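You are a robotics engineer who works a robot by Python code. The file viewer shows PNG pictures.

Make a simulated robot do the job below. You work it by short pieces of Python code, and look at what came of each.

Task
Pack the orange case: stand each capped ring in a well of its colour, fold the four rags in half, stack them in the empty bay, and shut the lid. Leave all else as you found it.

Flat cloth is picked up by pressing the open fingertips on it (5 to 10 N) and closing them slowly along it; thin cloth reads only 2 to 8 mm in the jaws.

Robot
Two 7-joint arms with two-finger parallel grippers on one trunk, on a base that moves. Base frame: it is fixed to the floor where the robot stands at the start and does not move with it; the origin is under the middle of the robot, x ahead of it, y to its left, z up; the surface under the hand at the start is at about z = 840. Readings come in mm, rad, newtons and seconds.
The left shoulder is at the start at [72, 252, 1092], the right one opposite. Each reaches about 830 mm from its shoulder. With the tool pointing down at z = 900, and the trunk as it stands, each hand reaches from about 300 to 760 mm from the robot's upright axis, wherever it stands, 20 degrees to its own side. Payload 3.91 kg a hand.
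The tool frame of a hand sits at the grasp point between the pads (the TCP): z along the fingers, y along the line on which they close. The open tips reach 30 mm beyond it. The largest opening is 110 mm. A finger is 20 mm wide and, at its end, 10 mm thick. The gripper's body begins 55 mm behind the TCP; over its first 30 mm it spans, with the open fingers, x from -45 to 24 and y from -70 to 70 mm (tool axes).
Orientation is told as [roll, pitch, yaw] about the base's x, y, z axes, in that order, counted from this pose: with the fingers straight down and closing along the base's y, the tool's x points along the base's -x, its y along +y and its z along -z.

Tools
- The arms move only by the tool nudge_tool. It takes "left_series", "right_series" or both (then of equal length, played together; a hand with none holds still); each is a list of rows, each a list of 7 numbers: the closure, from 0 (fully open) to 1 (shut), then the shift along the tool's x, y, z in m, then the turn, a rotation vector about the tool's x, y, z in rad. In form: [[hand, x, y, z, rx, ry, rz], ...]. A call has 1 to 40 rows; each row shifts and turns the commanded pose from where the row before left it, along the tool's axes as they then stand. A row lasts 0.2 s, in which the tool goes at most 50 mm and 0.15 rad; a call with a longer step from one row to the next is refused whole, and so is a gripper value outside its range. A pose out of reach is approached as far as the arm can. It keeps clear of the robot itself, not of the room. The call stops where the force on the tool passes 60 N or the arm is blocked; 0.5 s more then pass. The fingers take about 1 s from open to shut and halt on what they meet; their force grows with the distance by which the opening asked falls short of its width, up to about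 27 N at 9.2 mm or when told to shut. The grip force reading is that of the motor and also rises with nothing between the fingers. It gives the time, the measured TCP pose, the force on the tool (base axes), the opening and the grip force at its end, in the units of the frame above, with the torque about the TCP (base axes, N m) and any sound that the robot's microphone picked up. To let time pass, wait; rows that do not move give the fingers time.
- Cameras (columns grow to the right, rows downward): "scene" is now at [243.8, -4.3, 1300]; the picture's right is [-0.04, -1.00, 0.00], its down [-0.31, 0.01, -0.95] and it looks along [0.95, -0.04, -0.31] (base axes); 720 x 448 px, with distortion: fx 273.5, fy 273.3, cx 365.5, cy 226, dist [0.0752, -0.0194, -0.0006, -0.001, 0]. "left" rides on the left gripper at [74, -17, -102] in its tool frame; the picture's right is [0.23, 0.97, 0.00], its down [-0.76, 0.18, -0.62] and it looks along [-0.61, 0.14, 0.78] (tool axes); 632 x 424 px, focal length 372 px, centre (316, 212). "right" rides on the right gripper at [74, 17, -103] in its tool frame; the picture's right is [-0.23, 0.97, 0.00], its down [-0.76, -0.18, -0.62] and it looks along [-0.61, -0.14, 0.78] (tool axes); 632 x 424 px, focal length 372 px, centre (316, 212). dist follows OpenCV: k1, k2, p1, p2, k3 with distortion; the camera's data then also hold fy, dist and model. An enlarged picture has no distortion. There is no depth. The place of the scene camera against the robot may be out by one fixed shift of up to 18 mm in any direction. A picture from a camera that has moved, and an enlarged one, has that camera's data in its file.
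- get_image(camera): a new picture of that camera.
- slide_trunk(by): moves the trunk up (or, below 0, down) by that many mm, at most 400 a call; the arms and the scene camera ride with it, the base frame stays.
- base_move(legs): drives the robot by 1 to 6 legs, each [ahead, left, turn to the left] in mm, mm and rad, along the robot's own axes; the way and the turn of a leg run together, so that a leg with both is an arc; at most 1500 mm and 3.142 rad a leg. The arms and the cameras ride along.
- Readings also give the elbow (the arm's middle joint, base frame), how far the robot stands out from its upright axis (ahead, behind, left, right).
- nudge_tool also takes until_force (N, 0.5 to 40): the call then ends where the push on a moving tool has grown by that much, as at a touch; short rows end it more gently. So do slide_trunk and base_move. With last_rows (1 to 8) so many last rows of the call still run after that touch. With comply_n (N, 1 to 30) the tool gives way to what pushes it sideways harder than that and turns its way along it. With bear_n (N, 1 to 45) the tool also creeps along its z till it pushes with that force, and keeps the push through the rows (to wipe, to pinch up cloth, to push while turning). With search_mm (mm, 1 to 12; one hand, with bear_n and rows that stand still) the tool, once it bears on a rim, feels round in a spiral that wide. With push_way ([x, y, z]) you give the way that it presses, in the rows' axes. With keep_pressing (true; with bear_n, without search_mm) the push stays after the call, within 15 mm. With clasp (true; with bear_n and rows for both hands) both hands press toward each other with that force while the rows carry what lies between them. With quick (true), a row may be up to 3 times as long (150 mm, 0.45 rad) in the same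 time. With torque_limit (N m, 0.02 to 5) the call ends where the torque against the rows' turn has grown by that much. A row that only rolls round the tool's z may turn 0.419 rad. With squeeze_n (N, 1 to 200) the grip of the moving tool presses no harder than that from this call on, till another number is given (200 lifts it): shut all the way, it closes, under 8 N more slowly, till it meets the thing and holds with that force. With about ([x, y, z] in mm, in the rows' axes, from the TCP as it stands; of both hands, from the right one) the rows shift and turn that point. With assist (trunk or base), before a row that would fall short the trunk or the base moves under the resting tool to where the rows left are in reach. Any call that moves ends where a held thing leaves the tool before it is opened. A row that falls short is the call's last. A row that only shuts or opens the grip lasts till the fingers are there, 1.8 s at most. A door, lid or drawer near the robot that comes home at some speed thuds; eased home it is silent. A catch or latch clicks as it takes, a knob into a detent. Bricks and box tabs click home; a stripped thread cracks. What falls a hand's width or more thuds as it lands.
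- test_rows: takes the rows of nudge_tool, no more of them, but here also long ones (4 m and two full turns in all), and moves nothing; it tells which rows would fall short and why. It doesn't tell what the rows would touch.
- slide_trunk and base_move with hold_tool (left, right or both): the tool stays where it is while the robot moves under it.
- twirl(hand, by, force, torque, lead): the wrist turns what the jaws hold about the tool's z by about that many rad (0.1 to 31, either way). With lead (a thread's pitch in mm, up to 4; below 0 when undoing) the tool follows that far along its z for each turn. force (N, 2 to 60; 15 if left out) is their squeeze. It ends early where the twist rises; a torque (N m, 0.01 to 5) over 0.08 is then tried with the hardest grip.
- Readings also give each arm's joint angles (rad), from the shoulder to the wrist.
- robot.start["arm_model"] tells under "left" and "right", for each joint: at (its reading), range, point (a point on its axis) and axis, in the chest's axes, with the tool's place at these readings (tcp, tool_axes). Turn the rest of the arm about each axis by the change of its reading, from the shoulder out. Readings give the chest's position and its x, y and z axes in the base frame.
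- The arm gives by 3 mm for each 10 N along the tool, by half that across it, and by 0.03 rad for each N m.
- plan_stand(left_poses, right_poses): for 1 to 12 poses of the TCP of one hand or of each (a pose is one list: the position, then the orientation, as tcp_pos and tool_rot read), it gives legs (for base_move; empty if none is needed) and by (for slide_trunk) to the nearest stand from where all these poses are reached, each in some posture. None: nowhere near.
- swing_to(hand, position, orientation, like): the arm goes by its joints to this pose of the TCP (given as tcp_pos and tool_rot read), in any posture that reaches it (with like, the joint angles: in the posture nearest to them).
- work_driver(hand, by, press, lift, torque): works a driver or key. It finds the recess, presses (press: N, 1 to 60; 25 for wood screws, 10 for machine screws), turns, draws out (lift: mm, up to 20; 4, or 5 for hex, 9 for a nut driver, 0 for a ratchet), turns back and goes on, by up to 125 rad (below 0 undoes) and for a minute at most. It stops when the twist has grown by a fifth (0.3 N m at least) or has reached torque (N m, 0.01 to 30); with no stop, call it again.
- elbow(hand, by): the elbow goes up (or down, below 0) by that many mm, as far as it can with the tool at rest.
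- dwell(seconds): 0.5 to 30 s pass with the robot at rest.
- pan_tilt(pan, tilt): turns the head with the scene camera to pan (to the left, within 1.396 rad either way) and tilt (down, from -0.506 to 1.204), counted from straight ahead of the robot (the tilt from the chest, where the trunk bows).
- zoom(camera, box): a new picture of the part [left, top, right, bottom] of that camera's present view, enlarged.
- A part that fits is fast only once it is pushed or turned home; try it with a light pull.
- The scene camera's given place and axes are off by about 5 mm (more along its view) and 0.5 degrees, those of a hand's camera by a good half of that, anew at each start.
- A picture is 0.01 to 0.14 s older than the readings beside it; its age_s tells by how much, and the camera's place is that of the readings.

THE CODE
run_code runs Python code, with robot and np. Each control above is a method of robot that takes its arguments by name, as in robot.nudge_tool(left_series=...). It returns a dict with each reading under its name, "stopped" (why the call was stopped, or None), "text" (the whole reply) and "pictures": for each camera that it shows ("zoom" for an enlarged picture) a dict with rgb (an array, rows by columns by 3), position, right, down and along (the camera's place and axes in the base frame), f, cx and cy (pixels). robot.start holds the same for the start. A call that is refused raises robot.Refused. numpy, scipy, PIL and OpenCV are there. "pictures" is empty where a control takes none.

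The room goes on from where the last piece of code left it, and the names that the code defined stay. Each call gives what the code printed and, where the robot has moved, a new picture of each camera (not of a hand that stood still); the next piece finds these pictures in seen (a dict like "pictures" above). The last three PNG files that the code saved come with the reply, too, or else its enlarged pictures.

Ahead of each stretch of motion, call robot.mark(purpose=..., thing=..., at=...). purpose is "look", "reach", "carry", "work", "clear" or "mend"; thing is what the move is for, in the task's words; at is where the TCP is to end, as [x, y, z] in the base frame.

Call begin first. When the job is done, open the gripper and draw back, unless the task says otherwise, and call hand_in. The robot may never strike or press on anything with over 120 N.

Request:
begin()

```text
The code runs in /workdir/runs/start0.
t: 0.0
left_tcp_pos: [410.3, 120.5, 1292.4]
left_tool_rot: [0.002, -0.003, -0.007]
left_wrist_force: [0.0, 0.0, 0.0]
left_torque: [0.0, 0.0, 0.0]
left_grip_width: 110.0
left_grip_force: 0.1
left_joint angles: [2.958, 0.408, -1.571, 1.377, -0.813, 2.014, -2.0]
left_elbow: [280.2, 356.0, 1331.8]
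right_tcp_pos: [393.5, -180.7, 1215.2]
right_tool_rot: [0.0, -0.002, -0.01]
right_wrist_force: [0.0, 0.0, 0.0]
right_torque: [0.0, 0.0, 0.0]
right_grip_width: 110.0
right_grip_force: 0.0
right_joint angles: [2.85, 0.679, -1.541, 1.761, -0.871, 1.918, -1.911]
right_elbow: [275.0, -438.0, 1281.9]
trunk travel left (down, up): [-356.0, 158.0]
robot x, y, heading: [-0.5, 0.1, 0.007]
stands out: [460.0, 300.0, 420.0, 500.0]
chest position: [55.1, 0.0, 1102.1]
chest axes: [[0.8631, 0.0, -0.505], [0.0, 1.0, 0.0], [0.505, 0.0, 0.8631]]
head pan, tilt: [-0.038, 0.312]
at 0 s; pictures: scene, right, left
```

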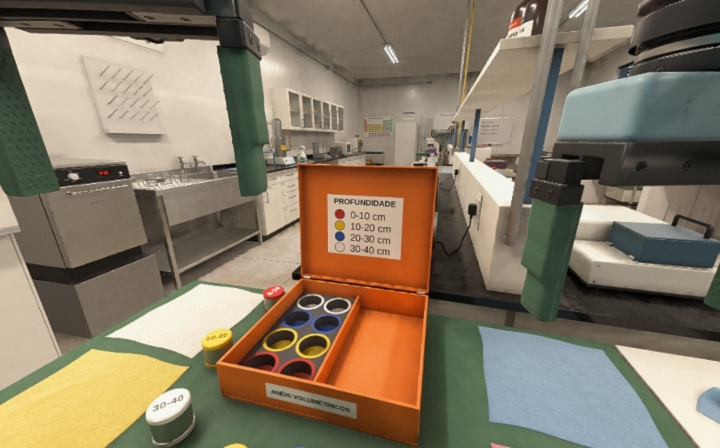

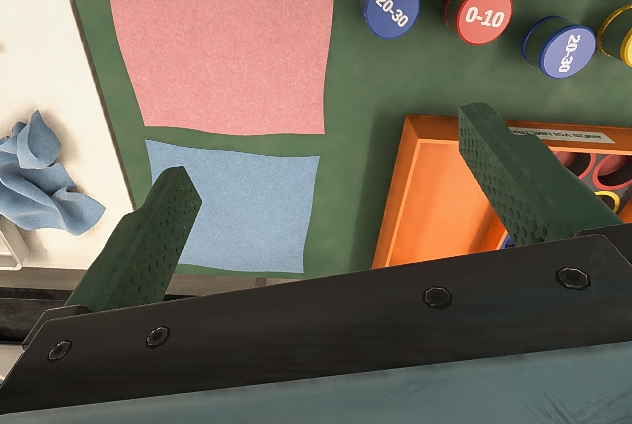

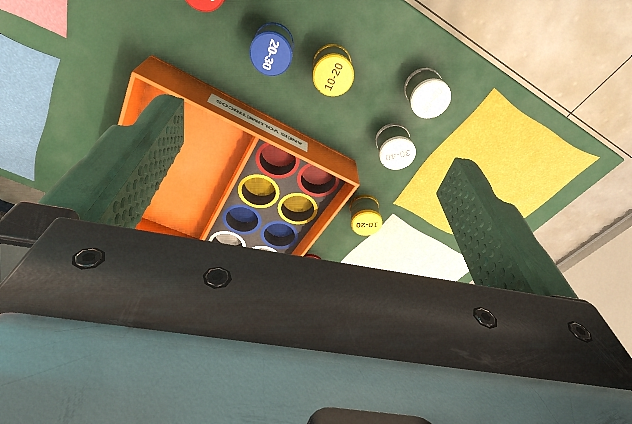

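```python
import json
print(robot.start.keys())
print(robot.start['arm_model'])
for k,v in robot.start['pictures'].items():
    print(k,{a:b for a,b in v.items() if a!='rgb'})
robot.mark(purpose="look",thing="table with case, rings and rags",at=[410,120,1292])
r=robot.pan_tilt(pan=0.0,tilt=0.85)
print(r['text'])
```

```text
dict_keys(['stopped', 'text', 't', 'left_tcp_pos', 'left_tool_rot', 'left_wrist_force', 'left_torque', 'left_grip_width', 'left_grip_force', 'left_joint angles', 'left_elbow', 'right_tcp_pos', 'right_tool_rot', 'right_wrist_force', 'right_torque', 'right_grip_width', 'right_grip_force', 'right_joint angles', 'right_elbow', 'trunk travel left (down, up)', 'robot x, y, heading', 'stands out', 'chest position', 'chest axes', 'head pan, tilt', 'pictures', 'arm_model'])
{'left': {'at': [2.95868, 0.40771, -1.57115, 1.37706, -0.81315, 2.01359, -2.00085], 'range': [[-1.15192, 2.96706], [-0.40143, 2.56563], [-2.56563, 2.56563], [0.03491, 2.51327], [-2.86234, 2.86234], [-2.00713, 2.00713], [-3.00197, 3.00197]], 'point': [[20.0, 182.0, 0.0], [20.0, 252.0, 0.0], [36.7, 291.6, 90.1], [77.7, 356.4, 312.1], [92.4, 292.4, 391.1], [113.9, 120.1, 507.4], [141.9, 120.2, 460.0]], 'axis': [[0.0, -1.0, 0.0], [-0.9833, 0.0, 0.1818], [-0.1669, -0.3966, -0.9027], [0.9833, 0.0003, -0.182], [-0.1032, 0.8245, -0.5564], [0.7846, 0.4113, 0.4639], [-0.5081, -0.0021, 0.8613]], 'slides': [False, False, False, False, False, False, False], 'tcp': [210.5, 120.5, 343.7], 'tool_axes': [[-0.8613, 0.0062, -0.5081], [0.0042, 1.0, 0.005], [0.5081, 0.0021, -0.8613]]}, 'right': {'at': [2.85082, 0.67928, -1.5406, 1.76156, -0.87057, 1.91864, -1.91114], 'range': [[-1.15192, 2.96706], [-0.40143, 2.56563], [-2.56563, 2.56563], [0.03491, 2.51327], [-2.86234, 2.86234], [-2.00713, 2.00713], [-3.00197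, 3.00197]], 'point': [[20.0, -182.0, 0.0], [20.0, -252.0, 0.0], [42.3, -314.7, 74.4], [98.8, -437.7, 266.4], [116.6, -365.0, 336.8], [138.8, -180.6, 432.4], [166.6, -180.6, 385.0]], 'axis': [[0.0, -1.0, 0.0], [0.958, 0.0, -0.2867], [0.2231, -0.6282, 0.7454], [-0.963, -0.0235, 0.2684], [0.106, 0.8827, 0.4578], [-0.81, 0.3437, -0.4752], [0.5061, 0.0003, -0.8625]], 'slides': [False, False, False, False, False, False, False], 'tcp': [234.9, -180.6, 268.6], 'tool_axes': [[-0.8624, 0.0104, -0.5061], [0.0089, 0.9999, 0.0055], [0.5061, 0.0003, -0.8625]]}}
scene {'position': array([ 243.8,   -4.3, 1300. ]), 'right': array([-0.0377, -0.9993,  0.    ]), 'down': array([-0.308 ,  0.0116, -0.9513]), 'along': array([ 0.9507, -0.0359, -0.3082]), 'f': 273.5, 'cx': 365.5, 'cy': 226.0, 'fy': 273.3, 'dist': array([ 0.0752, -0.0194, -0.0006, -0.001 ,  0.    ]), 'model': 'radial', 'age_s': 0.027}
right {'position': array([ 320.9, -163.2, 1317.9]), 'right': array([0.2363, 0.9717, 0.0015]), 'down': array([ 0.7582, -0.1853,  0.6251]), 'along': array([ 0.6077, -0.1466, -0.7805]), 'f': 371.9, 'cx': 316.0, 'cy': 212.0, 'age_s': 0.033}
left {'position': array([ 335.9,  104. , 1394.9]), 'right': array([-0.2221,  0.975 ,  0.0016]), 'down': array([0.7595, 0.1721, 0.6274]), 'along': array([ 0.6115,  0.1405, -0.7787]), 'f': 371.9, 'cx': 316.0, 'cy': 212.0, 'age_s': 0.032}
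t: 1.2
left_tcp_pos: [410.4, 120.5, 1292.4]
left_tool_rot: [0.002, -0.004, -0.005]
left_wrist_force: [-0.1, -0.2, 0.1]
left_torque: [0.03, -0.01, -0.01]
left_grip_width: 110.0
left_grip_force: 0.1
left_joint angles: [2.958, 0.408, -1.571, 1.377, -0.813, 2.014, -2.0]
left_elbow: [280.2, 356.0, 1331.8]
right_tcp_pos: [393.5, -180.7, 1215.2]
right_tool_rot: [0.0, -0.002, -0.01]
right_wrist_force: [-0.1, 0.0, 0.0]
right_torque: [0.0, -0.01, 0.0]
right_grip_width: 110.0
right_grip_force: 0.0
right_joint angles: [2.85, 0.679, -1.541, 1.761, -0.871, 1.918, -1.911]
right_elbow: [275.0, -438.0, 1281.9]
trunk travel left (down, up): [-356.0, 158.0]
robot x, y, heading: [-0.5, 0.1, 0.007]
stands out: [460.0, 300.0, 420.0, 500.0]
chest position: [55.1, 0.0, 1102.1]
chest axes: [[0.8631, 0.0, -0.505], [0.0, 1.0, 0.0], [0.505, 0.0, 0.8631]]
head pan, tilt: [-0.012, 0.639]
cut short: leg 1
at 1 s; pictures: scene
```

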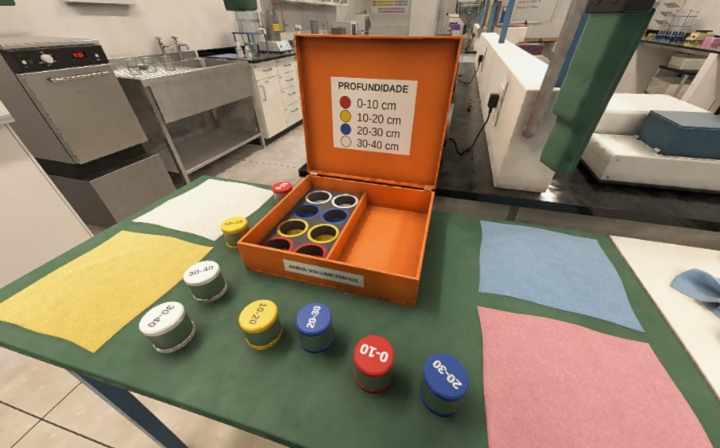

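```python
import cv2
from PIL import Image
def meta(p): return {a:b for a,b in p.items() if a!='rgb'}
print(meta(seen['scene']))
S0=seen['scene']; L0=robot.start['pictures']['left']; R0=robot.start['pictures']['right']; SS=robot.start['pictures']['scene']
def save(p,name,s=2):
    im=p['rgb'] if isinstance(p,dict) else p
    Image.fromarray(cv2.resize(im,None,fx=s,fy=s,interpolation=cv2.INTER_CUBIC)).save(name)
save(S0,'s0.png');save(L0,'l0.png');save(R0,'r0.png')
```

```text
{'position': array([ 234.5,   -1.3, 1264.1]), 'right': array([-0.013 , -0.9999,  0.    ]), 'down': array([-0.5967,  0.0077, -0.8024]), 'along': array([ 0.8023, -0.0104, -0.5968]), 'f': 273.5, 'cx': 365.5, 'cy': 226.0, 'fy': 273.3, 'dist': array([ 0.0752, -0.0194, -0.0006, -0.001 ,  0.    ]), 'model': 'radial', 'age_s': 0.053}
at 1 s; pictures: s0.png, l0.png, r0.png
```

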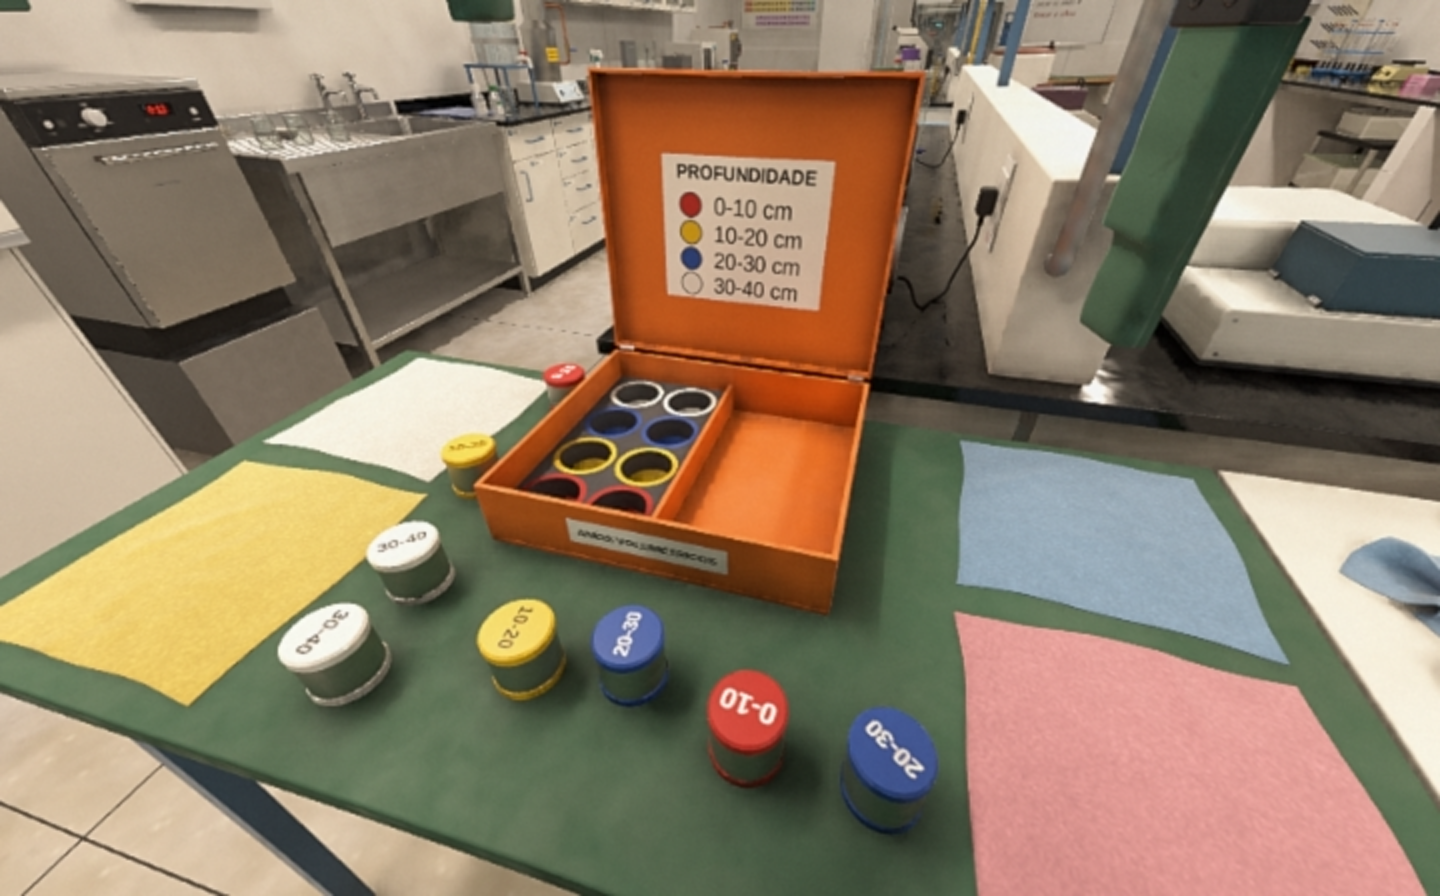

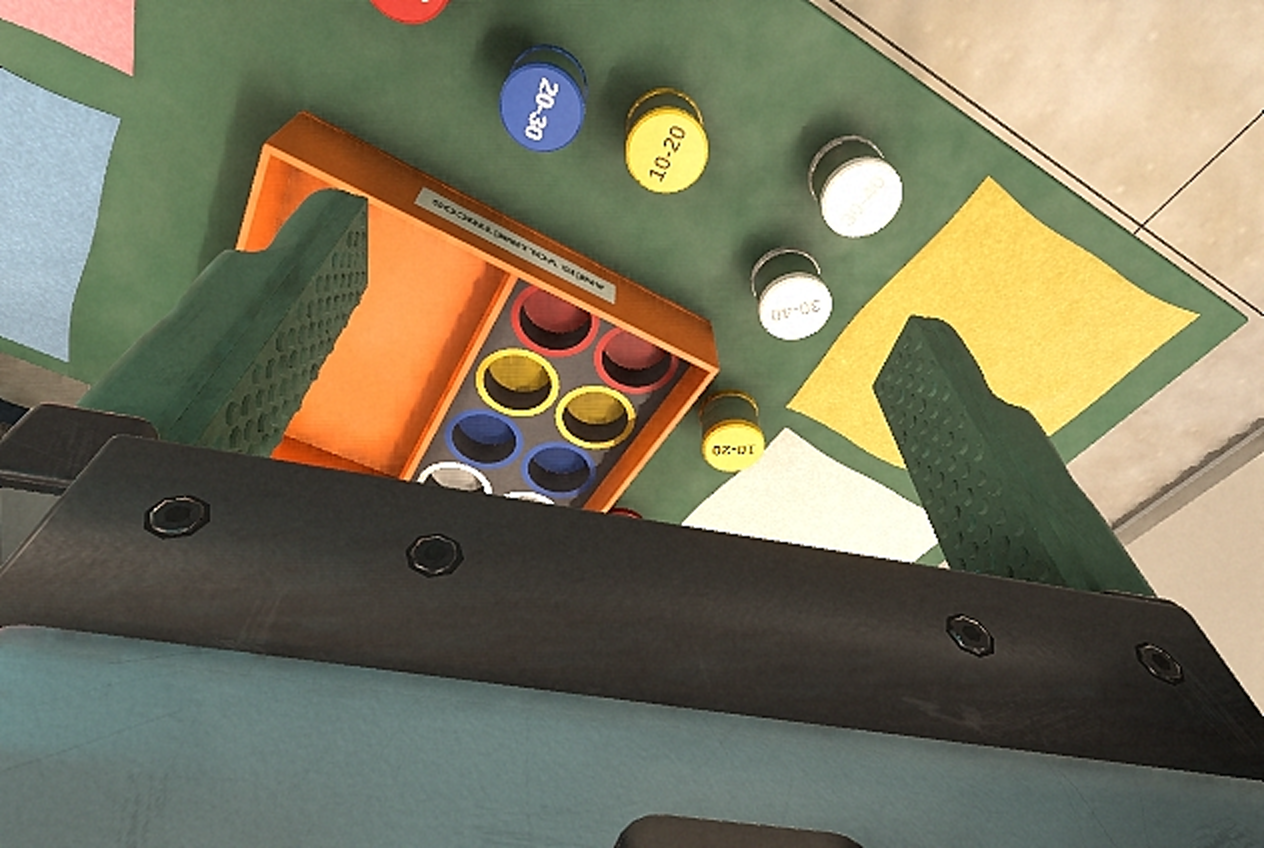

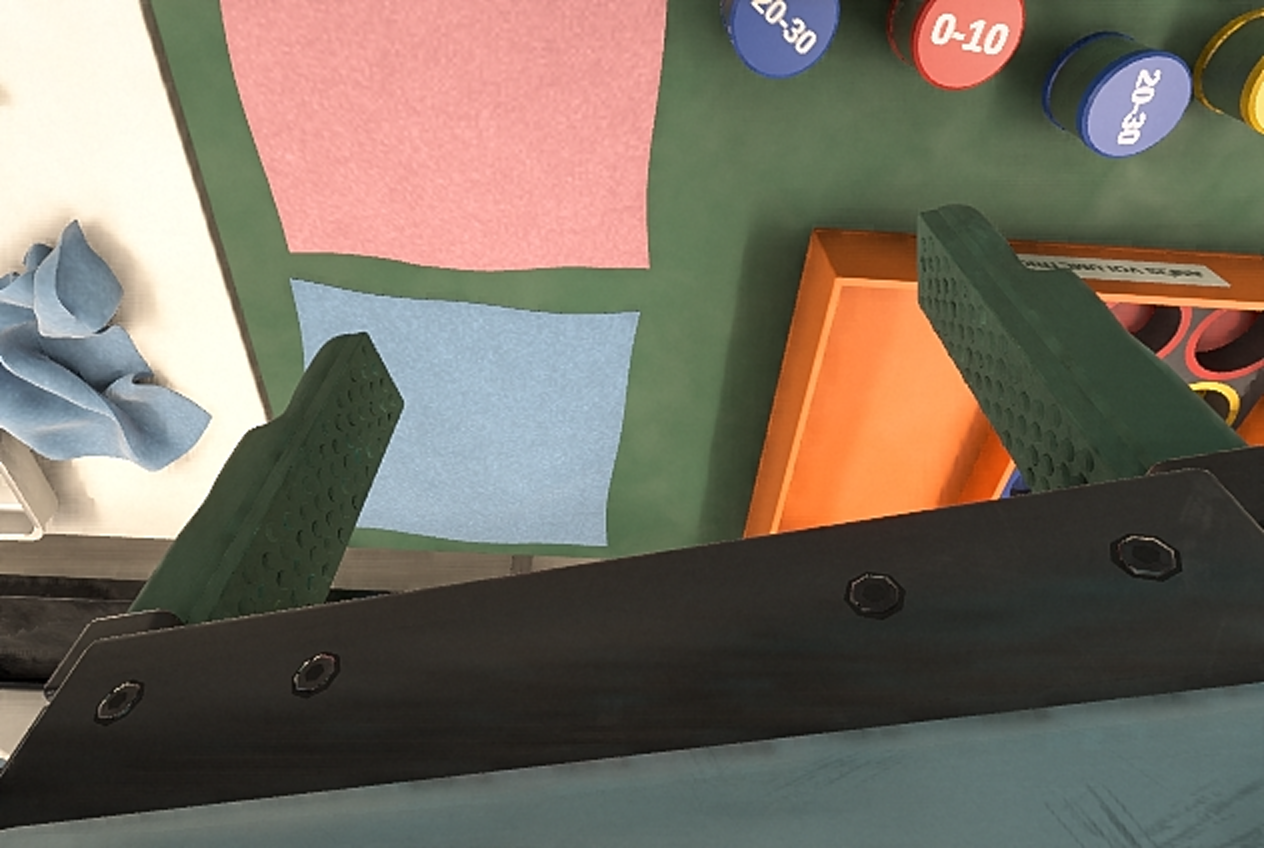

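```python
from scipy.spatial.transform import Rotation as Rot
def ray(p,u,v):
    if 'dist' in p and p.get('dist') is not None and np.any(p['dist']):
        K=np.array([[p['f'],0,p['cx']],[0,p.get('fy',p['f']),p['cy']],[0,0,1.]])
        x,y=cv2.undistortPointsIter(np.array([[[u,v]]],float),K,np.array(p['dist'],float),None,None,(3,100,1e-9))[0,0]
    else:
        x=(u-p['cx'])/p['f'];y=(v-p['cy'])/p.get('fy',p['f'])
    d=np.array(p['along'])+x*np.array(p['right'])+y*np.array(p['down'])
    return np.array(p['position'],float),d/np.linalg.norm(d)
def onz(p,u,v,z):
    o,d=ray(p,u,v); return o+d*(z-o[2])/d[2]
def proj(p,P):
    P=np.atleast_2d(P)-np.array(p['position'])
    c=np.stack([P@p['right'],P@p['down'],P@p['along']],1)
    x=c[:,0]/c[:,2];y=c[:,1]/c[:,2]
    if 'dist' in p and p.get('dist') is not None and np.any(p['dist']):
        k1,k2,p1,p2,k3=p['dist'];r2=x*x+y*y;f=1+k1*r2+k2*r2**2+k3*r2**3
        x,y=x*f+2*p1*x*y+p2*(r2+2*x*x),y*f+p1*(r2+2*y*y)+2*p2*x*y
    return np.stack([p['cx']+p['f']*x,p['cy']+p.get('fy',p['f'])*y],1)
def tri(*obs):
    A=np.zeros((3,3));b=np.zeros(3);rs=[]
    for p,u,v in obs:
        o,d=ray(p,u,v);M=np.eye(3)-np.outer(d,d);A+=M;b+=M@o;rs.append((o,M))
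    X=np.linalg.solve(A,b)
    return X.round(1),[round(float(np.linalg.norm(M@(X-o))),1) for o,M in rs]
def zoom(cam,box,name=None):
    z=robot.zoom(camera=cam,box=box)['pictures']['zoom']
    if name: Image.fromarray(z['rgb']).save(name)
    return z
Z1=zoom('scene',[225,150,445,310],'z1.png');print(meta(Z1),Z1['rgb'].shape)
Z2=zoom('scene',[130,250,310,370],'z2.png')
Z3=zoom('scene',[290,290,490,425],'z3.png')
```

```text
{'position': array([ 234.5,   -1.3, 1264.1]), 'right': array([-0.013 , -0.9999,  0.    ]), 'down': array([-0.5967,  0.0077, -0.8024]), 'along': array([ 0.8023, -0.0104, -0.5968]), 'f': 774.2, 'cx': 443.1, 'cy': 213.7, 'age_s': 0.053} (450, 720, 3)
at 1 s; pictures: z1.png, z2.png, z3.png
```

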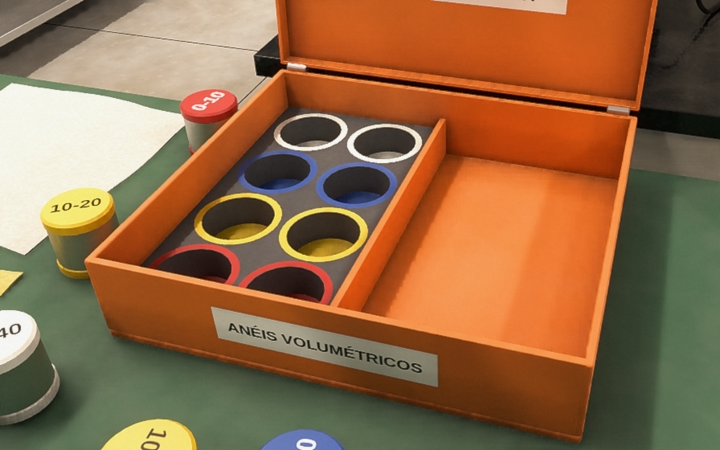

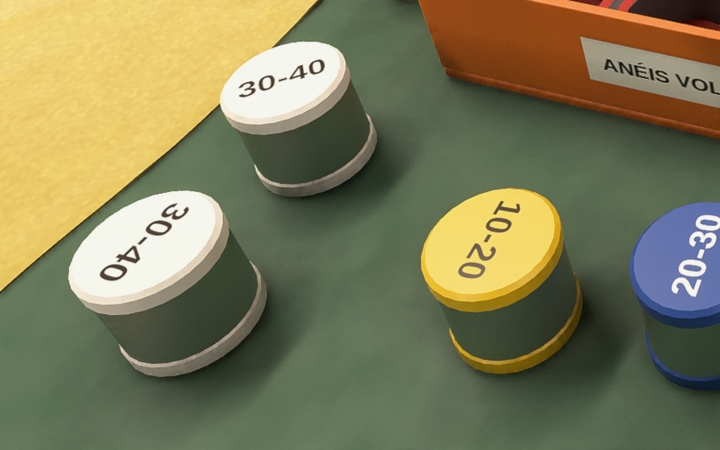

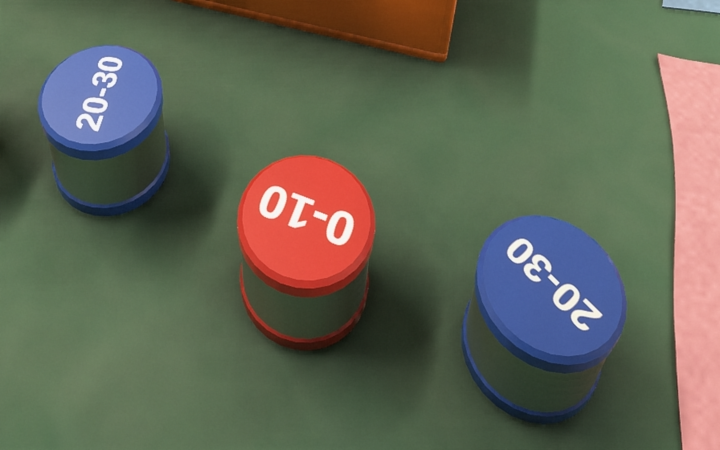

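```python
def h(p,u,v): return (p,u/2-0.25,v/2-0.25)
T={
'pinkFL':[h(S0,955,612),h(R0,650,268),h(L0,134,75)],
'blueNL':[h(S0,957,583),h(R0,639,312),h(L0,120,119)],
'blueFL':[h(S0,961,442),h(R0,607,545),h(L0,68,361)],
'blueNR':[h(S0,1288,663),h(R0,290,279)],
'pinkFR':[h(S0,1298,686),h(R0,290,252)],
'yelNR':[h(S0,189,705),h(L0,989,176)],
'yelFR':[h(S0,427,494),h(L0,786,407)],
'whNR':[h(S0,428,481),h(L0,786,428)],
'caseNRbot':[h(S0,829,612),h(R0,815,229),h(L0,303,112)],
'caseNRtop':[h(S0,838,558),h(R0,834,279),h(L0,265,146)],
'caseNLtop':[h(S0,475,484),h(L0,719,370)],
'B1':[h(S0,628,634),h(R0,1136,106),h(L0,542,110)],
'R1':[h(S0,748,707),h(R0,969,36)],
'B2':[h(S0,892,748),h(R0,783,22)],
'Y1':[h(S0,516,630),h(L0,667,153)],
'W1':[h(S0,324,635),h(L0,861,197)],
'W2':[h(S0,403,542),h(L0,795,307)],
'Y2':[h(S0,469,447),h(L0,734,448)],
'wellY_R':[h(S0,646,466),h(L0,517,381)],
'wellY_L':[h(S0,585,455),h(L0,595,417)],
'wellB_R':[h(S0,670,431),h(L0,484,439)],
'wellB_L':[h(S0,614,422),h(L0,558,469)],
}
for k,v in T.items(): print(k,*tri(*v))
```

```text
pinkFL [ 549.1 -205.4  846.1] [2.9, 6.0, 8.0]
blueNL [ 582.6 -220.6  845. ] [2.1, 5.4, 7.3]
blueFL [ 814.1 -305.8  846.5] [0.7, 5.8, 6.3]
blueNR [ 500.9 -451.9  851.1] [1.2, 1.2]
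pinkFR [ 480.9 -440.6  853.3] [2.2, 2.2]
yelNR [476.3 407.2 848.5] [1.8, 1.8]
yelFR [709.7 332.7 855.2] [1.5, 1.5]
whNR [733.6 341.8 854.4] [1.4, 1.4]
caseNRbot [548.2 -92.  846.5] [2.8, 5.1, 7.4]
caseNRtop [549.7 -93.3 914.8] [3.1, 4.7, 7.7]
caseNLtop [639.7 238.7 925.8] [3.4, 3.4]
B1 [495.2  77.  893. ] [1.8, 5.2, 6.9]
R1 [441.7 -14.2 890.1] [2.7, 2.7]
B2 [ 412.3 -107.2  892.6] [2.1, 2.1]
Y1 [497.  162.6 898.9] [2.4, 2.4]
W1 [494.9 299.  903.1] [1.9, 1.9]
W2 [583.4 283.1 908.3] [2.6, 2.6]
Y2 [728.9 282.  904.8] [2.9, 2.9]
wellY_R [708.4  88.7 892.3] [2.8, 2.8]
wellY_L [733.2 159.8 889.8] [2.3, 2.3]
wellB_R [779.3  68.1 890.1] [2.8, 2.8]
wellB_L [800.5 138.2 889.7] [2.5, 2.5]
at 1 s; pictures: none, as the robot has not moved
```

```python
ZL1=zoom('left',[195,120,375,262],'zl1.png');print(meta(ZL1),ZL1['rgb'].shape)
Z4=zoom('scene',[255,180,375,265],'z4.png')
Z5=zoom('scene',[270,20,490,210],'z5.png')
```

```text
{'position': array([ 335.9,  104. , 1394.9]), 'right': array([-0.2222,  0.975 ,  0.0015]), 'down': array([0.7594, 0.1722, 0.6274]), 'along': array([ 0.6115,  0.1405, -0.7787]), 'f': 1110.5, 'cx': 408.6, 'cy': 274.7, 'age_s': 0.024} (424, 632, 3)
at 1 s; pictures: zl1.png, z4.png, z5.png
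```

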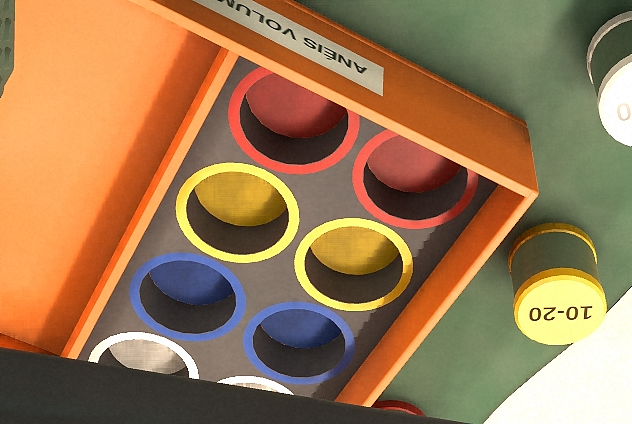

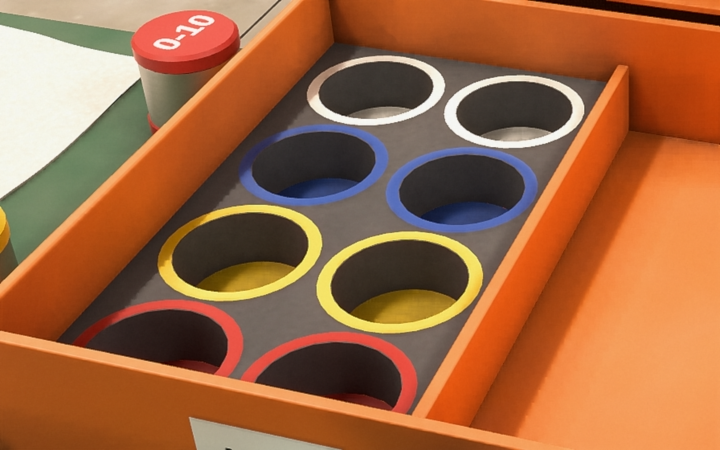

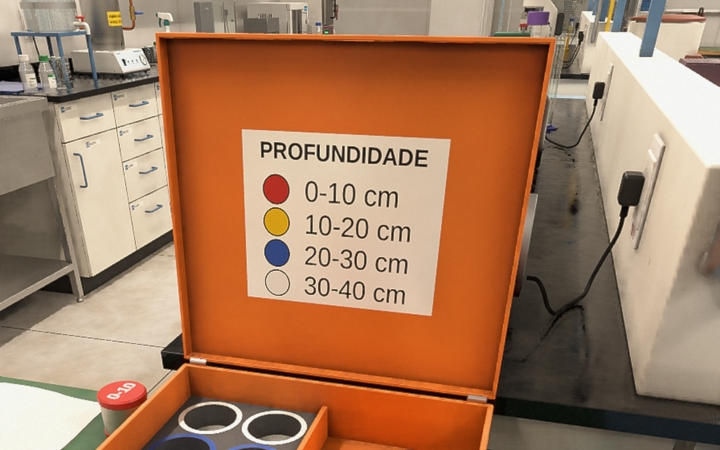

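```python
ZL2=zoom('left',[0,0,240,190],'zl2.png')
ZL3=zoom('left',[360,60,632,290],'zl3.png')
ZR1=zoom('right',[290,0,632,280],'zr1.png')
```

```text
at 1 s; pictures: zl2.png, zl3.png, zr1.png
```

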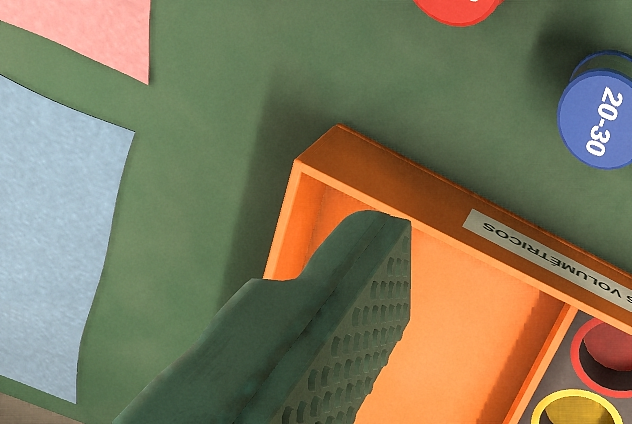

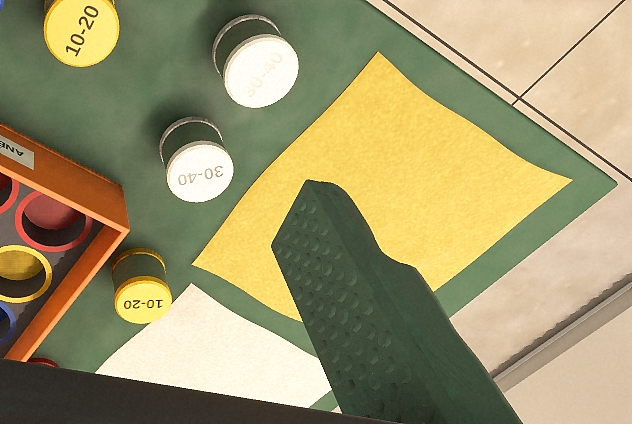

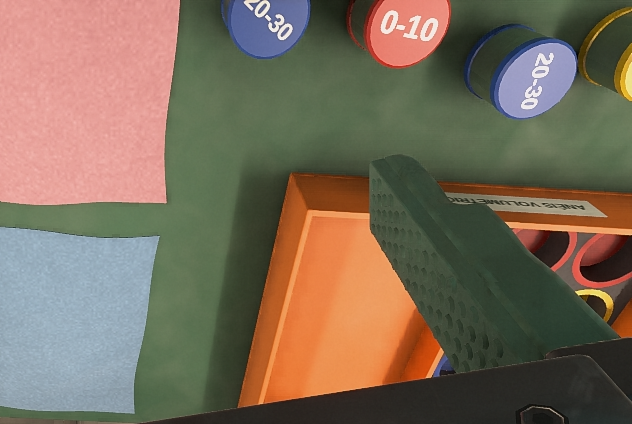

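```python
Z6=zoom('scene',[0,165,300,365],'z6.png')
Z7=zoom('scene',[440,200,720,448],'z7.png')
ZR2=zoom('right',[100,0,400,290],'zr2.png')
```

```text
at 1 s; pictures: z6.png, z7.png, zr2.png
```

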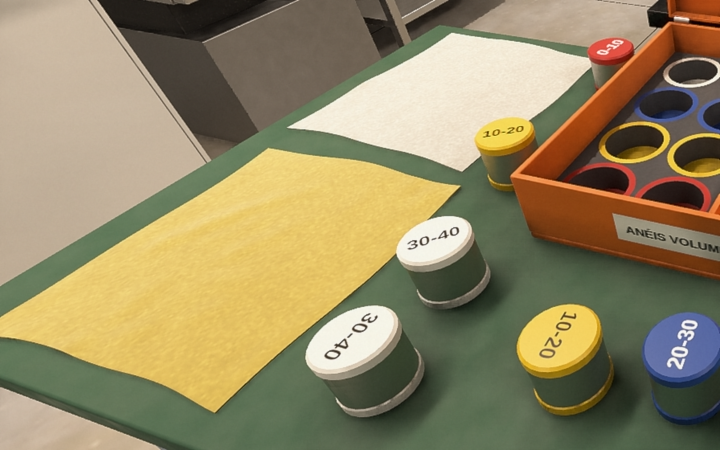

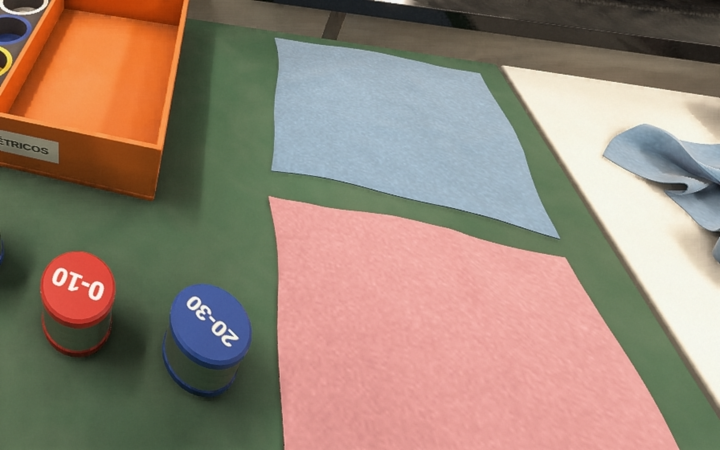

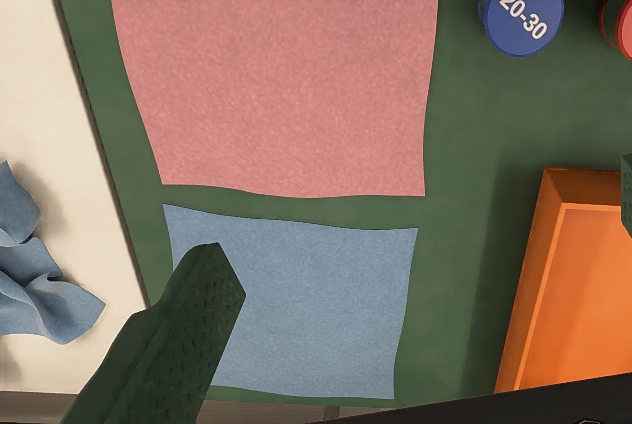

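```python
from scipy.optimize import least_squares
def corr(p,c):
    q=dict(p);R=Rot.from_rotvec(c[3:6]).as_matrix()
    q['position']=np.array(p['position'])+c[:3]
    for k in('right','down','along'): q[k]=R@np.array(p[k])
    return q
cam_of={id(x):n for n,xs in {'s':[S0,Z1,Z2,Z3,Z4,Z5,Z6,Z7],'l':[L0,ZL1,ZL2,ZL3],'r':[R0,ZR1,ZR2]}.items() for x in xs}
OB={
'pinkFL':('t',[(Z7,269,196),(ZR2,425,196),(ZL2,149,85)]),
'blueNL':('t',[(Z7,272,170),(ZR2,418,228),(ZL2,135,132)]),
'blueFL':('t',[(Z7,275,38),(ZR2,393,399),(ZL2,76,404)]),
'blueNR':('t',[(Z7,560,238),(ZR2,163,204)]),
'pinkFR':('t',[(Z7,566,258),(ZR2,162,184)]),
'yelNR':('t',[(Z6,215,412),(ZL3,378,51)]),
'yelFR':('t',[(Z6,461,185),(ZL3,191,265)]),
'whNR':('t',[(Z6,462,171),(ZL3,191,283)]),
'cNRtop':('c',[(Z1,591,365),(ZL2,295,159),(ZR1,308,210)]),
'cNLtop':('c',[(Z1,85,260),(ZL1,538,192)]),
'cNRbot':('t',[(Z1,582,441),(ZL2,337,124),(ZR1,291,172)]),
'B1':('r',[(Z3,101,95),h(L0,542,110),(ZR1,537,78)]),
'R1':('r',[(Z3,306,219),(ZR1,409,26)]),
'Y1':('r',[(Z2,492,243),(ZL3,82,30)]),
'W1':('r',[(Z2,146,245),(ZL3,262,72)]),
'W2':('r',[(Z2,283,80),(ZL3,200,175)]),
'Y2':('r',[(Z1,77,206),(ZL1,561,313)]),
'wYR':('f',[(Z4,400,280),(ZL1,237.5,212)]),
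'wYL':('f',[(Z4,240,251),(ZL1,353.5,264)]),
'wBR':('f',[(Z4,462,189),(ZL1,188,296)]),
'wBL':('f',[(Z4,313,164),(ZL1,299,342)]),
}
names=list(OB);pl={'t':0,'c':1,'r':2,'f':3}
def unpack(x): return {'s':x[0:6],'l':x[6:12],'r':x[12:18]},x[18:22],x[22:].reshape(-1,2)
def res(x):
    C,zs,P=unpack(x);out=[]
    for i,n in enumerate(names):
        X=np.r_[P[i],zs[pl[OB[n][0]]]]
        for p,u,v in OB[n][1]:
            q=corr(p,C[cam_of[id(p)]]);out+=list((proj(q,X)[0]-[u,v])/p['f']/0.0015)
    out+=list(C['s'][:3]/9)+list(C['s'][3:]/0.007)
    for k in'lr': out+=list(C[k][:3]/3.5)+list(C[k][3:]/0.007)
    out.append((zs[0]-841)/5)
    return np.array(out)
x0=np.r_[np.zeros(18),845,918,897,890,np.array([tri(*OB[n][1])[0][:2] for n in names]).ravel()]
sol=least_squares(res,x0,x_scale='jac');C,zs,P=unpack(sol.x)
np.set_printoptions(precision=4,suppress=True,linewidth=150)
print(C,zs,np.sqrt(np.mean(sol.fun**2)))
for n,p in zip(names,P):print(n,p.round(1))
def cs(p): return corr(p,C[cam_of[id(p)]])
def topview(p,z,x0,x1,y0,y1,s=1.0):
    xs=np.arange(x1,x0,-1/s);ys=np.arange(y1,y0,-1/s)
    X,Y=np.meshgrid(xs,ys,indexing='ij')
    Pw=np.stack([X.ravel(),Y.ravel(),np.full(X.size,z)],1)
    uv=proj(p,Pw).astype(np.float32)
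    bad=((Pw-p['position'])@p['along'])/np.linalg.norm(Pw-p['position'],axis=1)<0.45
    uv[bad]=-10
    uv=uv.reshape(*X.shape,2)
    return cv2.remap(p['rgb'],uv[...,0],uv[...,1],cv2.INTER_LINEAR)
tv=topview(cs(S0),zs[0],100,1100,-650,800)
Image.fromarray(tv).save('tv.png')
```

```text
{'s': array([-0.5067,  2.4182, -6.2395, -0.0018, -0.0049, -0.0025]), 'l': array([ 3.5644, -1.5092,  1.782 , -0.0049, -0.0024,  0.0033]), 'r': array([-3.4878,  1.1434, -0.7188, -0.0052,  0.0037,  0.0032])} [840.7561 913.4048 892.1738 876.2629] 0.4824390968761458
pinkFL [ 552.7 -208.3]
blueNL [ 585.2 -222.6]
blueFL [ 823.2 -310.4]
blueNR [ 502.4 -458.3]
pinkFR [ 482.9 -448.2]
yelNR [480.8 408.9]
yelFR [724.7 338.3]
whNR [747.2 346.7]
cNRtop [548.7 -93. ]
cNLtop [650.4 242.3]
cNRbot [549.7 -94.1]
B1 [493.7  76.1]
R1 [436.2 -14.3]
Y1 [502.4 162.3]
W1 [502.7 303.8]
W2 [597.1 290.3]
Y2 [744.9 288. ]
wYR [726.8  88.8]
wYL [748.9 161.5]
wBR [796.5  67.5]
wBL [818.6 140.2]
at 1 s; pictures: tv.png
```

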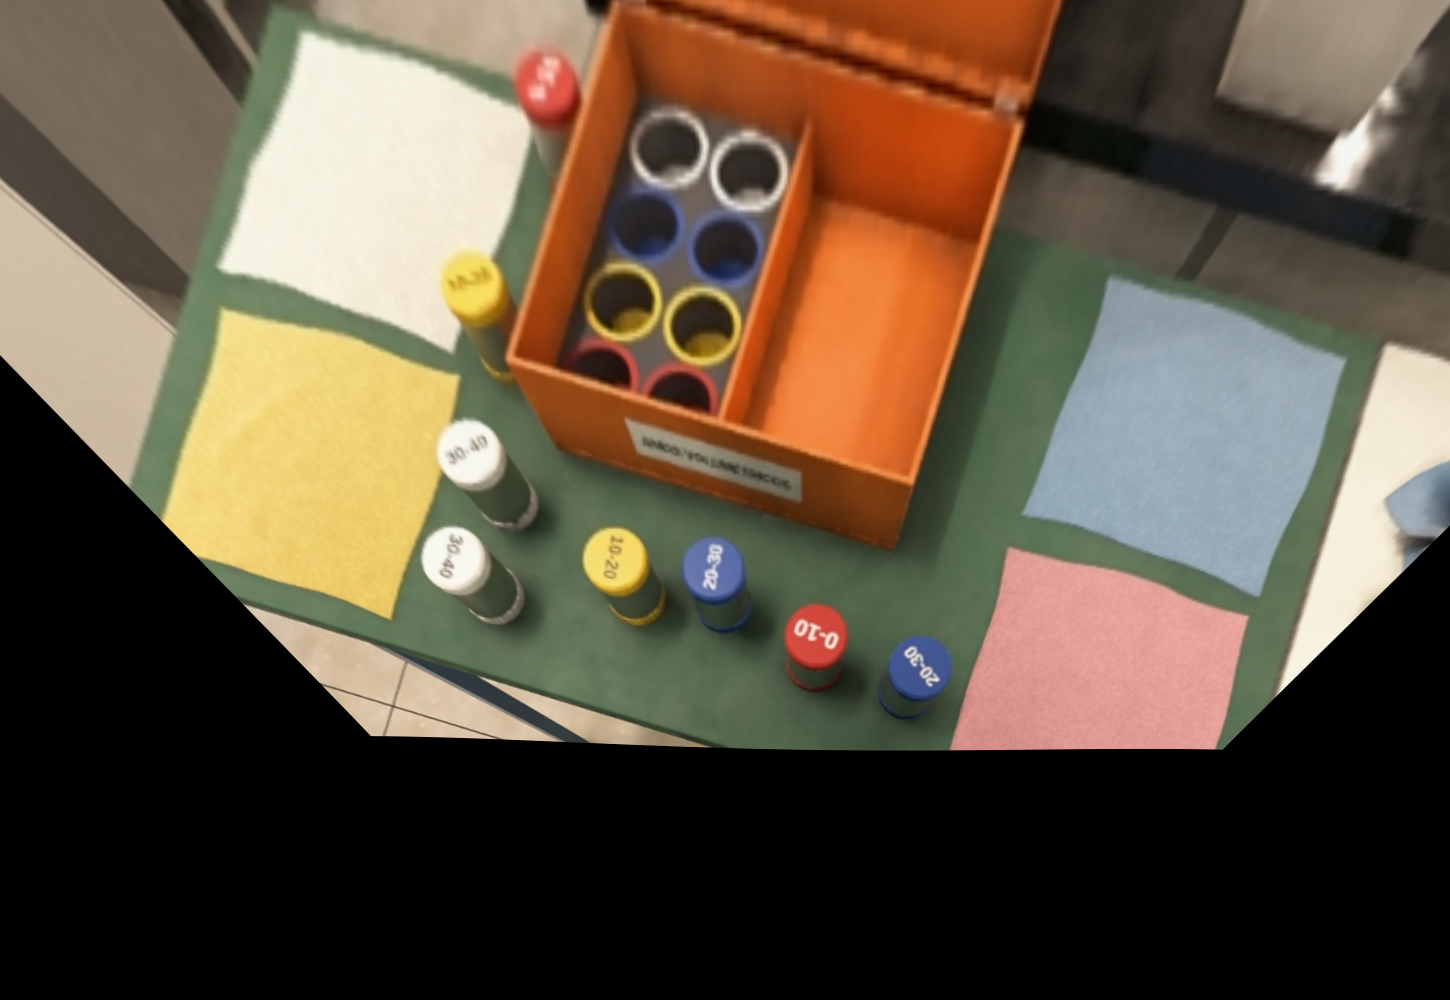

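```python
TH=-np.arctan2(650.4-548.7,242.3+93.0);print(np.degrees(TH))
U=np.array([np.cos(TH),np.sin(TH),0]);V=np.array([-np.sin(TH),np.cos(TH),0]);O=np.array([548.7,-93.0,0])
def W(u,v,z): return O+u*U+v*V+np.array([0,0,z])
def UV(P): P=np.array(P,float);d=np.r_[P[:2],0]-O;return np.array([d@U,d@V]+([P[2]] if len(P)>2 else [])).round(1)
ZT,ZC,ZRING,ZF=zs
for n,p in zip(names,P):print(n,UV(p))
for n,p,u,v,z in [('FRtop',Z1,637,116,ZC),('FLtop',Z1,281,70,ZC),('R2',Z4,185,37,ZRING),('B2',Z3,551,284,ZRING),('wWR',Z4,514,111,ZF),('wWL',Z4,375,90,ZF),('wRR',ZL1,293,119,ZF),('wRL',ZL1,415,178,ZF),
   ('bayFR',Z1,618,179,ZT+4),('bayFL',Z1,446,154,ZT+4),('NRin',Z1,585,358,ZC),('yelFL',Z6,269,149,ZT),('yelNL',ZL3,573,180,ZT),('whNL',Z6,287,127,ZT),('whFL',Z6,452,33,ZT),('blueFR',Z7,480,73,ZT),('tabNL',ZL3,617,184,ZT),('tabFL',Z6,440,25,ZT),('tabN',Z6,165,449,ZT),('robot',None,0,0,0),
   ('yRout1',Z4,317,285,ZF),('yRout2',Z4,483,275,ZF),('yRin1',Z4,331,285,ZF),('yRin2',Z4,469,275,ZF),('R1l',Z3,237,219,ZRING-2),('R1r',Z3,375,223,ZRING-2),('wellbot',ZL1,240,226,ZT+5),('wellbot_top',ZL1,236,255,ZF)]:
    print(n,UV(onz(cs(p),u,v,z)) if p is not None else UV([0,0]))
print('div',tri((cs(Z1),340,305),(cs(ZL1),228,50)))
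# lid top corners: assume v = 0 and v=350 planes
def onv(p,u,v,vv):
    o,d=ray(p,u,v);t=(vv-(o-O)@V)/(d@V);return o+t*d
print('lid TL',UV(onv(cs(Z5),156,34,350)),'lid BL',UV(onv(cs(Z5),185,359,350)),'lid TR',UV(onv(cs(Z5),556,38,0)),'BR',UV(onv(cs(Z5),496,397,0)))
```

```text
-16.873099842287203
pinkFL [  37.3 -109.2]
blueNL [  72.6 -113.4]
blueFL [ 325.8 -128.3]
blueNR [  61.7 -363.1]
pinkFR [  40.2 -359. ]
yelNR [-210.6  460.5]
yelFR [ 43.3 463.8]
whNR [ 62.4 478.4]
cNRtop [0. 0.]
cNLtop [  0.  350.4]
cNRbot [ 1.3 -0.8]
B1 [-101.7  145.8]
R1 [-130.5   42.7]
Y1 [-118.4  230.8]
W1 [-159.1  366.3]
W2 [-64.9 380.8]
Y2 [ 77.2 421.5]
wYR [117.7 225.7]
wYL [117.7 301.6]
wBR [190.5 225.5]
wBL [190.6 301.5]
FRtop [313.9  -0.7 913.4]
FLtop [309.9 350.1 913.4]
R2 [261.3 407.6 892.2]
B2 [-130.5  -53.1  892.2]
wWR [263.2 225.5 876.3]
wWL [263.  301.6 876.3]
wRR [ 45.9 225.9 876.3]
wRL [ 46.  302.4 876.3]
bayFR [311.7   6.9 844.8]
bayFL [309.3 177.7 844.8]
NRin [  4.9   5.2 913.4]
yelFL [ 35.6 708.  840.8]
yelNL [-214.1  709.5  840.8]
whNL [ 73.6 727.  840.8]
whFL [324.3 711.8 840.8]
blueFR [ 314.7 -377.7  840.8]
tabNL [-231.9  748.9  840.8]
tabFL [341.1 747.3 840.8]
tabN [-239.7  466.2  840.8]
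robot [-552.1  -70.3]
yRout1 [104.7 258.5 876.3]
yRout2 [131.  192.8 876.3]
yRin1 [106.4 252.7 876.3]
yRin2 [129.3 198.6 876.3]
R1l [-138.1   69.5  890.2]
R1r [-124.3   15.8  890.2]
wellbot [148.5 237.1 845.8]
wellbot_top [146.8 237.8 876.3]
div (array([614.7,  67.7, 899.6]), [4.6, 4.6])
lid TL [ 338.5  350.  1228.4] lid BL [312.5 350.  918.5] lid TR [1622.1   -0.  1176.9] BR [-1210.9     0.   1719.6]
at 1 s; pictures: none, as the robot has not moved
```

```python
im=SS['rgb'];save(im[0:230,170:330],'f1.png',4);save(im[0:340,480:720],'f2.png',3)
def rpy(R):
    R0_=np.diag([-1.,1,-1]);return Rot.from_matrix(R@R0_.T).as_euler('xyz')
def Rm(e): return Rot.from_euler('xyz',e).as_matrix()@np.diag([-1.,1,-1])
def pose(u,v,z,yaw=0,pitch=0,roll=0): return list(W(u,v,z))+[roll,pitch,TH+yaw]
for nm,l,r_ in [('rings',[pose(263,301,915,0,-0.3),pose(261,407,910,0,-0.3),pose(-159,366,910,0,-0.3),pose(-118,230,910,0,-.3)],[pose(263,225,915,0,-.3),pose(-130,-53,910,0,-.3),pose(-100,145,910,0,-.3)]),
  ('rings0',[pose(263,301,915),pose(261,407,910),pose(-159,366,910),pose(-118,230,910)],[pose(263,225,915),pose(-130,-53,910),pose(-100,145,910)]),
  ('left',[pose(300,690,870),pose(-190,690,870)],[pose(300,490,870),pose(-190,490,870)]),
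  ('right',[pose(300,-140,870),pose(-190,-140,870)],[pose(300,-340,870),pose(-190,-340,870)])]:
    try:
        r=robot.plan_stand(left_poses=l,right_poses=r_);print(nm,r['text'])
    except robot.Refused as e: print(e)
```

```text
rings legs: None
by: None
rings0 legs: None
by: None
left legs: None
by: None
right legs: None
by: None
at 1 s; pictures: scene, f1.png, f2.png
```

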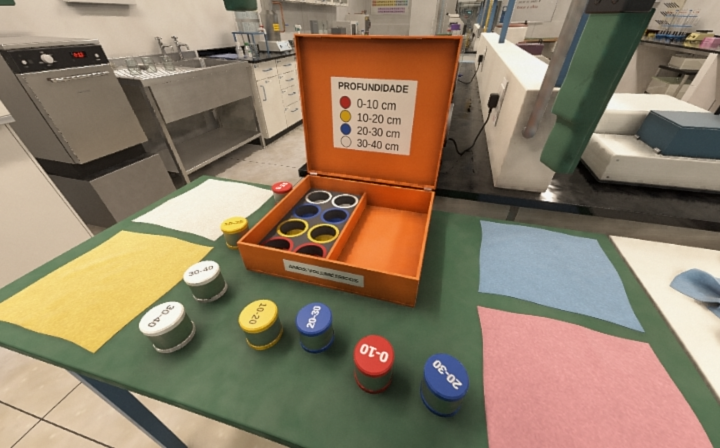

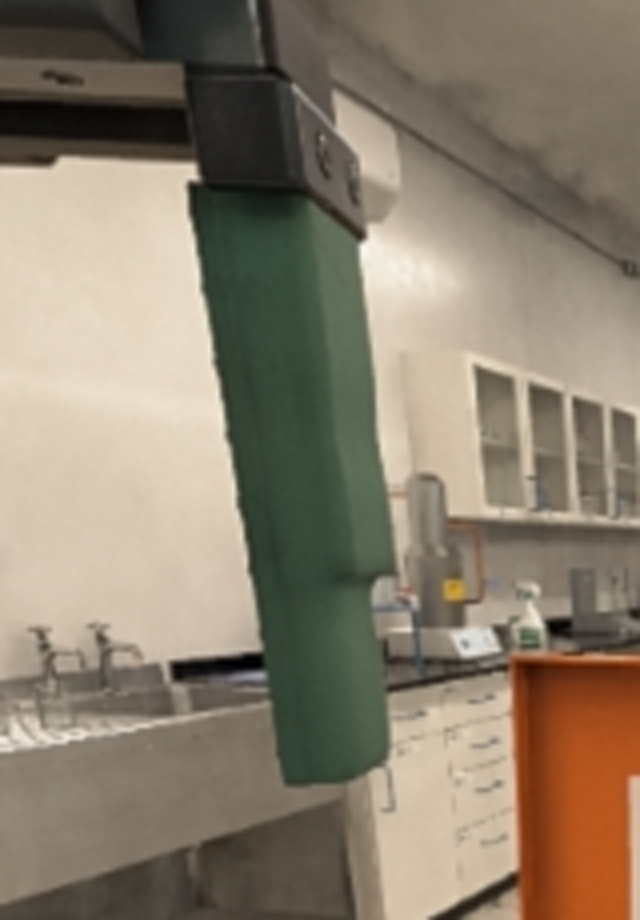

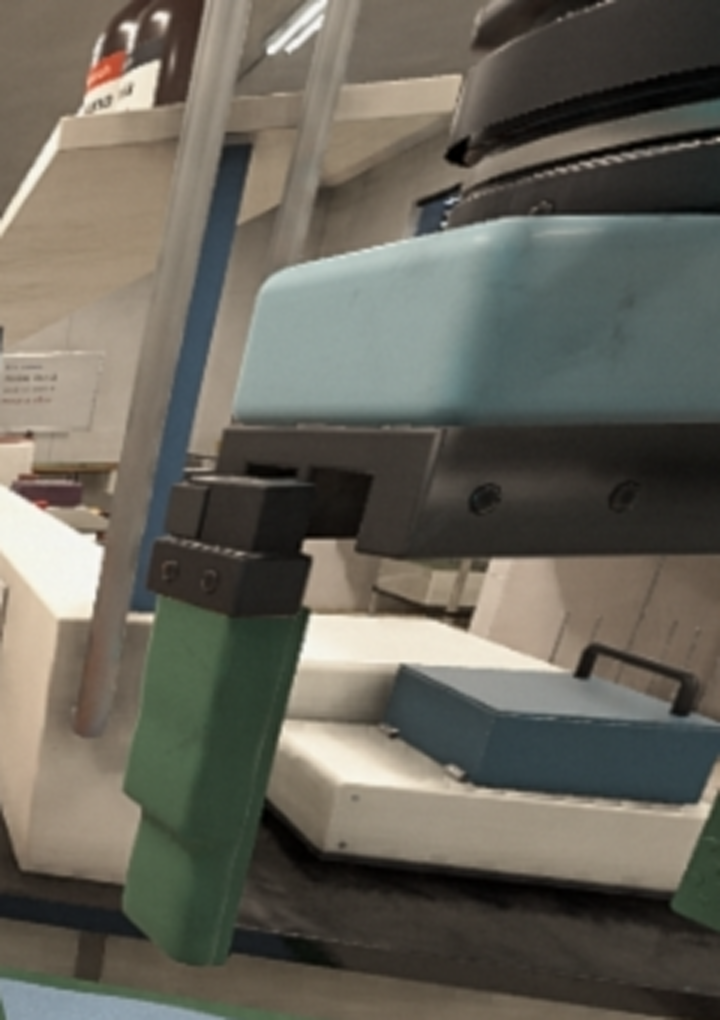

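```python
def ps(l=None,r=None):
    kw={}
    if l: kw['left_poses']=l
    if r: kw['right_poses']=r
    try:
        x=robot.plan_stand(**kw);return x['legs'],x['by']
    except robot.Refused as e: return str(e)
print(Rm([0,-0.3,0])[:,2])
for pit in (0,-0.3,-0.5):
    print(pit,'wWL',ps([pose(263,301,915,0,pit)]))
    print(pit,'R2',ps([pose(261,407,910,0,pit)]))
    print(pit,'wWL+W1',ps([pose(263,301,915,0,pit),pose(-159,366,910,0,pit)]))
    print(pit,'white far',ps([pose(300,690,870,0,pit)],[pose(300,490,870,0,pit)]))
```

```text
[ 0.2955  0.     -0.9553]
0 wWL ([[225.0, 150.0, 0.0], [0.0, 0.0, -0.524]], 0.0)
0 R2 ([[225.0, 150.0, 0.0], [0.0, 0.0, -0.524]], 0.0)
0 wWL+W1 ([[75.0, 75.0, 0.0], [0.0, 0.0, -1.047]], -100.0)
0 white far ([[900.0, 900.0, 0.0], [0.0, 0.0, -1.047]], 0.0)
-0.3 wWL ([[300.0, 225.0, 0.0], [0.0, 0.0, -0.262]], 0.0)
-0.3 R2 ([[225.0, 150.0, 0.0], [0.0, 0.0, -0.262]], -100.0)
-0.3 wWL+W1 ([[75.0, 150.0, 0.0], [0.0, 0.0, -1.047]], -200.0)
-0.3 white far ([[375.0, 375.0, 0.0], [0.0, 0.0, -0.262]], 0.0)
-0.5 wWL ([[225.0, 150.0, 0.0], [0.0, 0.0, -0.262]], 0.0)
-0.5 R2 ([[225.0, 150.0, 0.0], [0.0, 0.0, -0.262]], 0.0)
-0.5 wWL+W1 ([[0.0, 0.0, -1.047]], 0.0)
-0.5 white far ([[375.0, 375.0, 0.0], [0.0, 0.0, -0.262]], 0.0)
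at 1 s; pictures: scene
```

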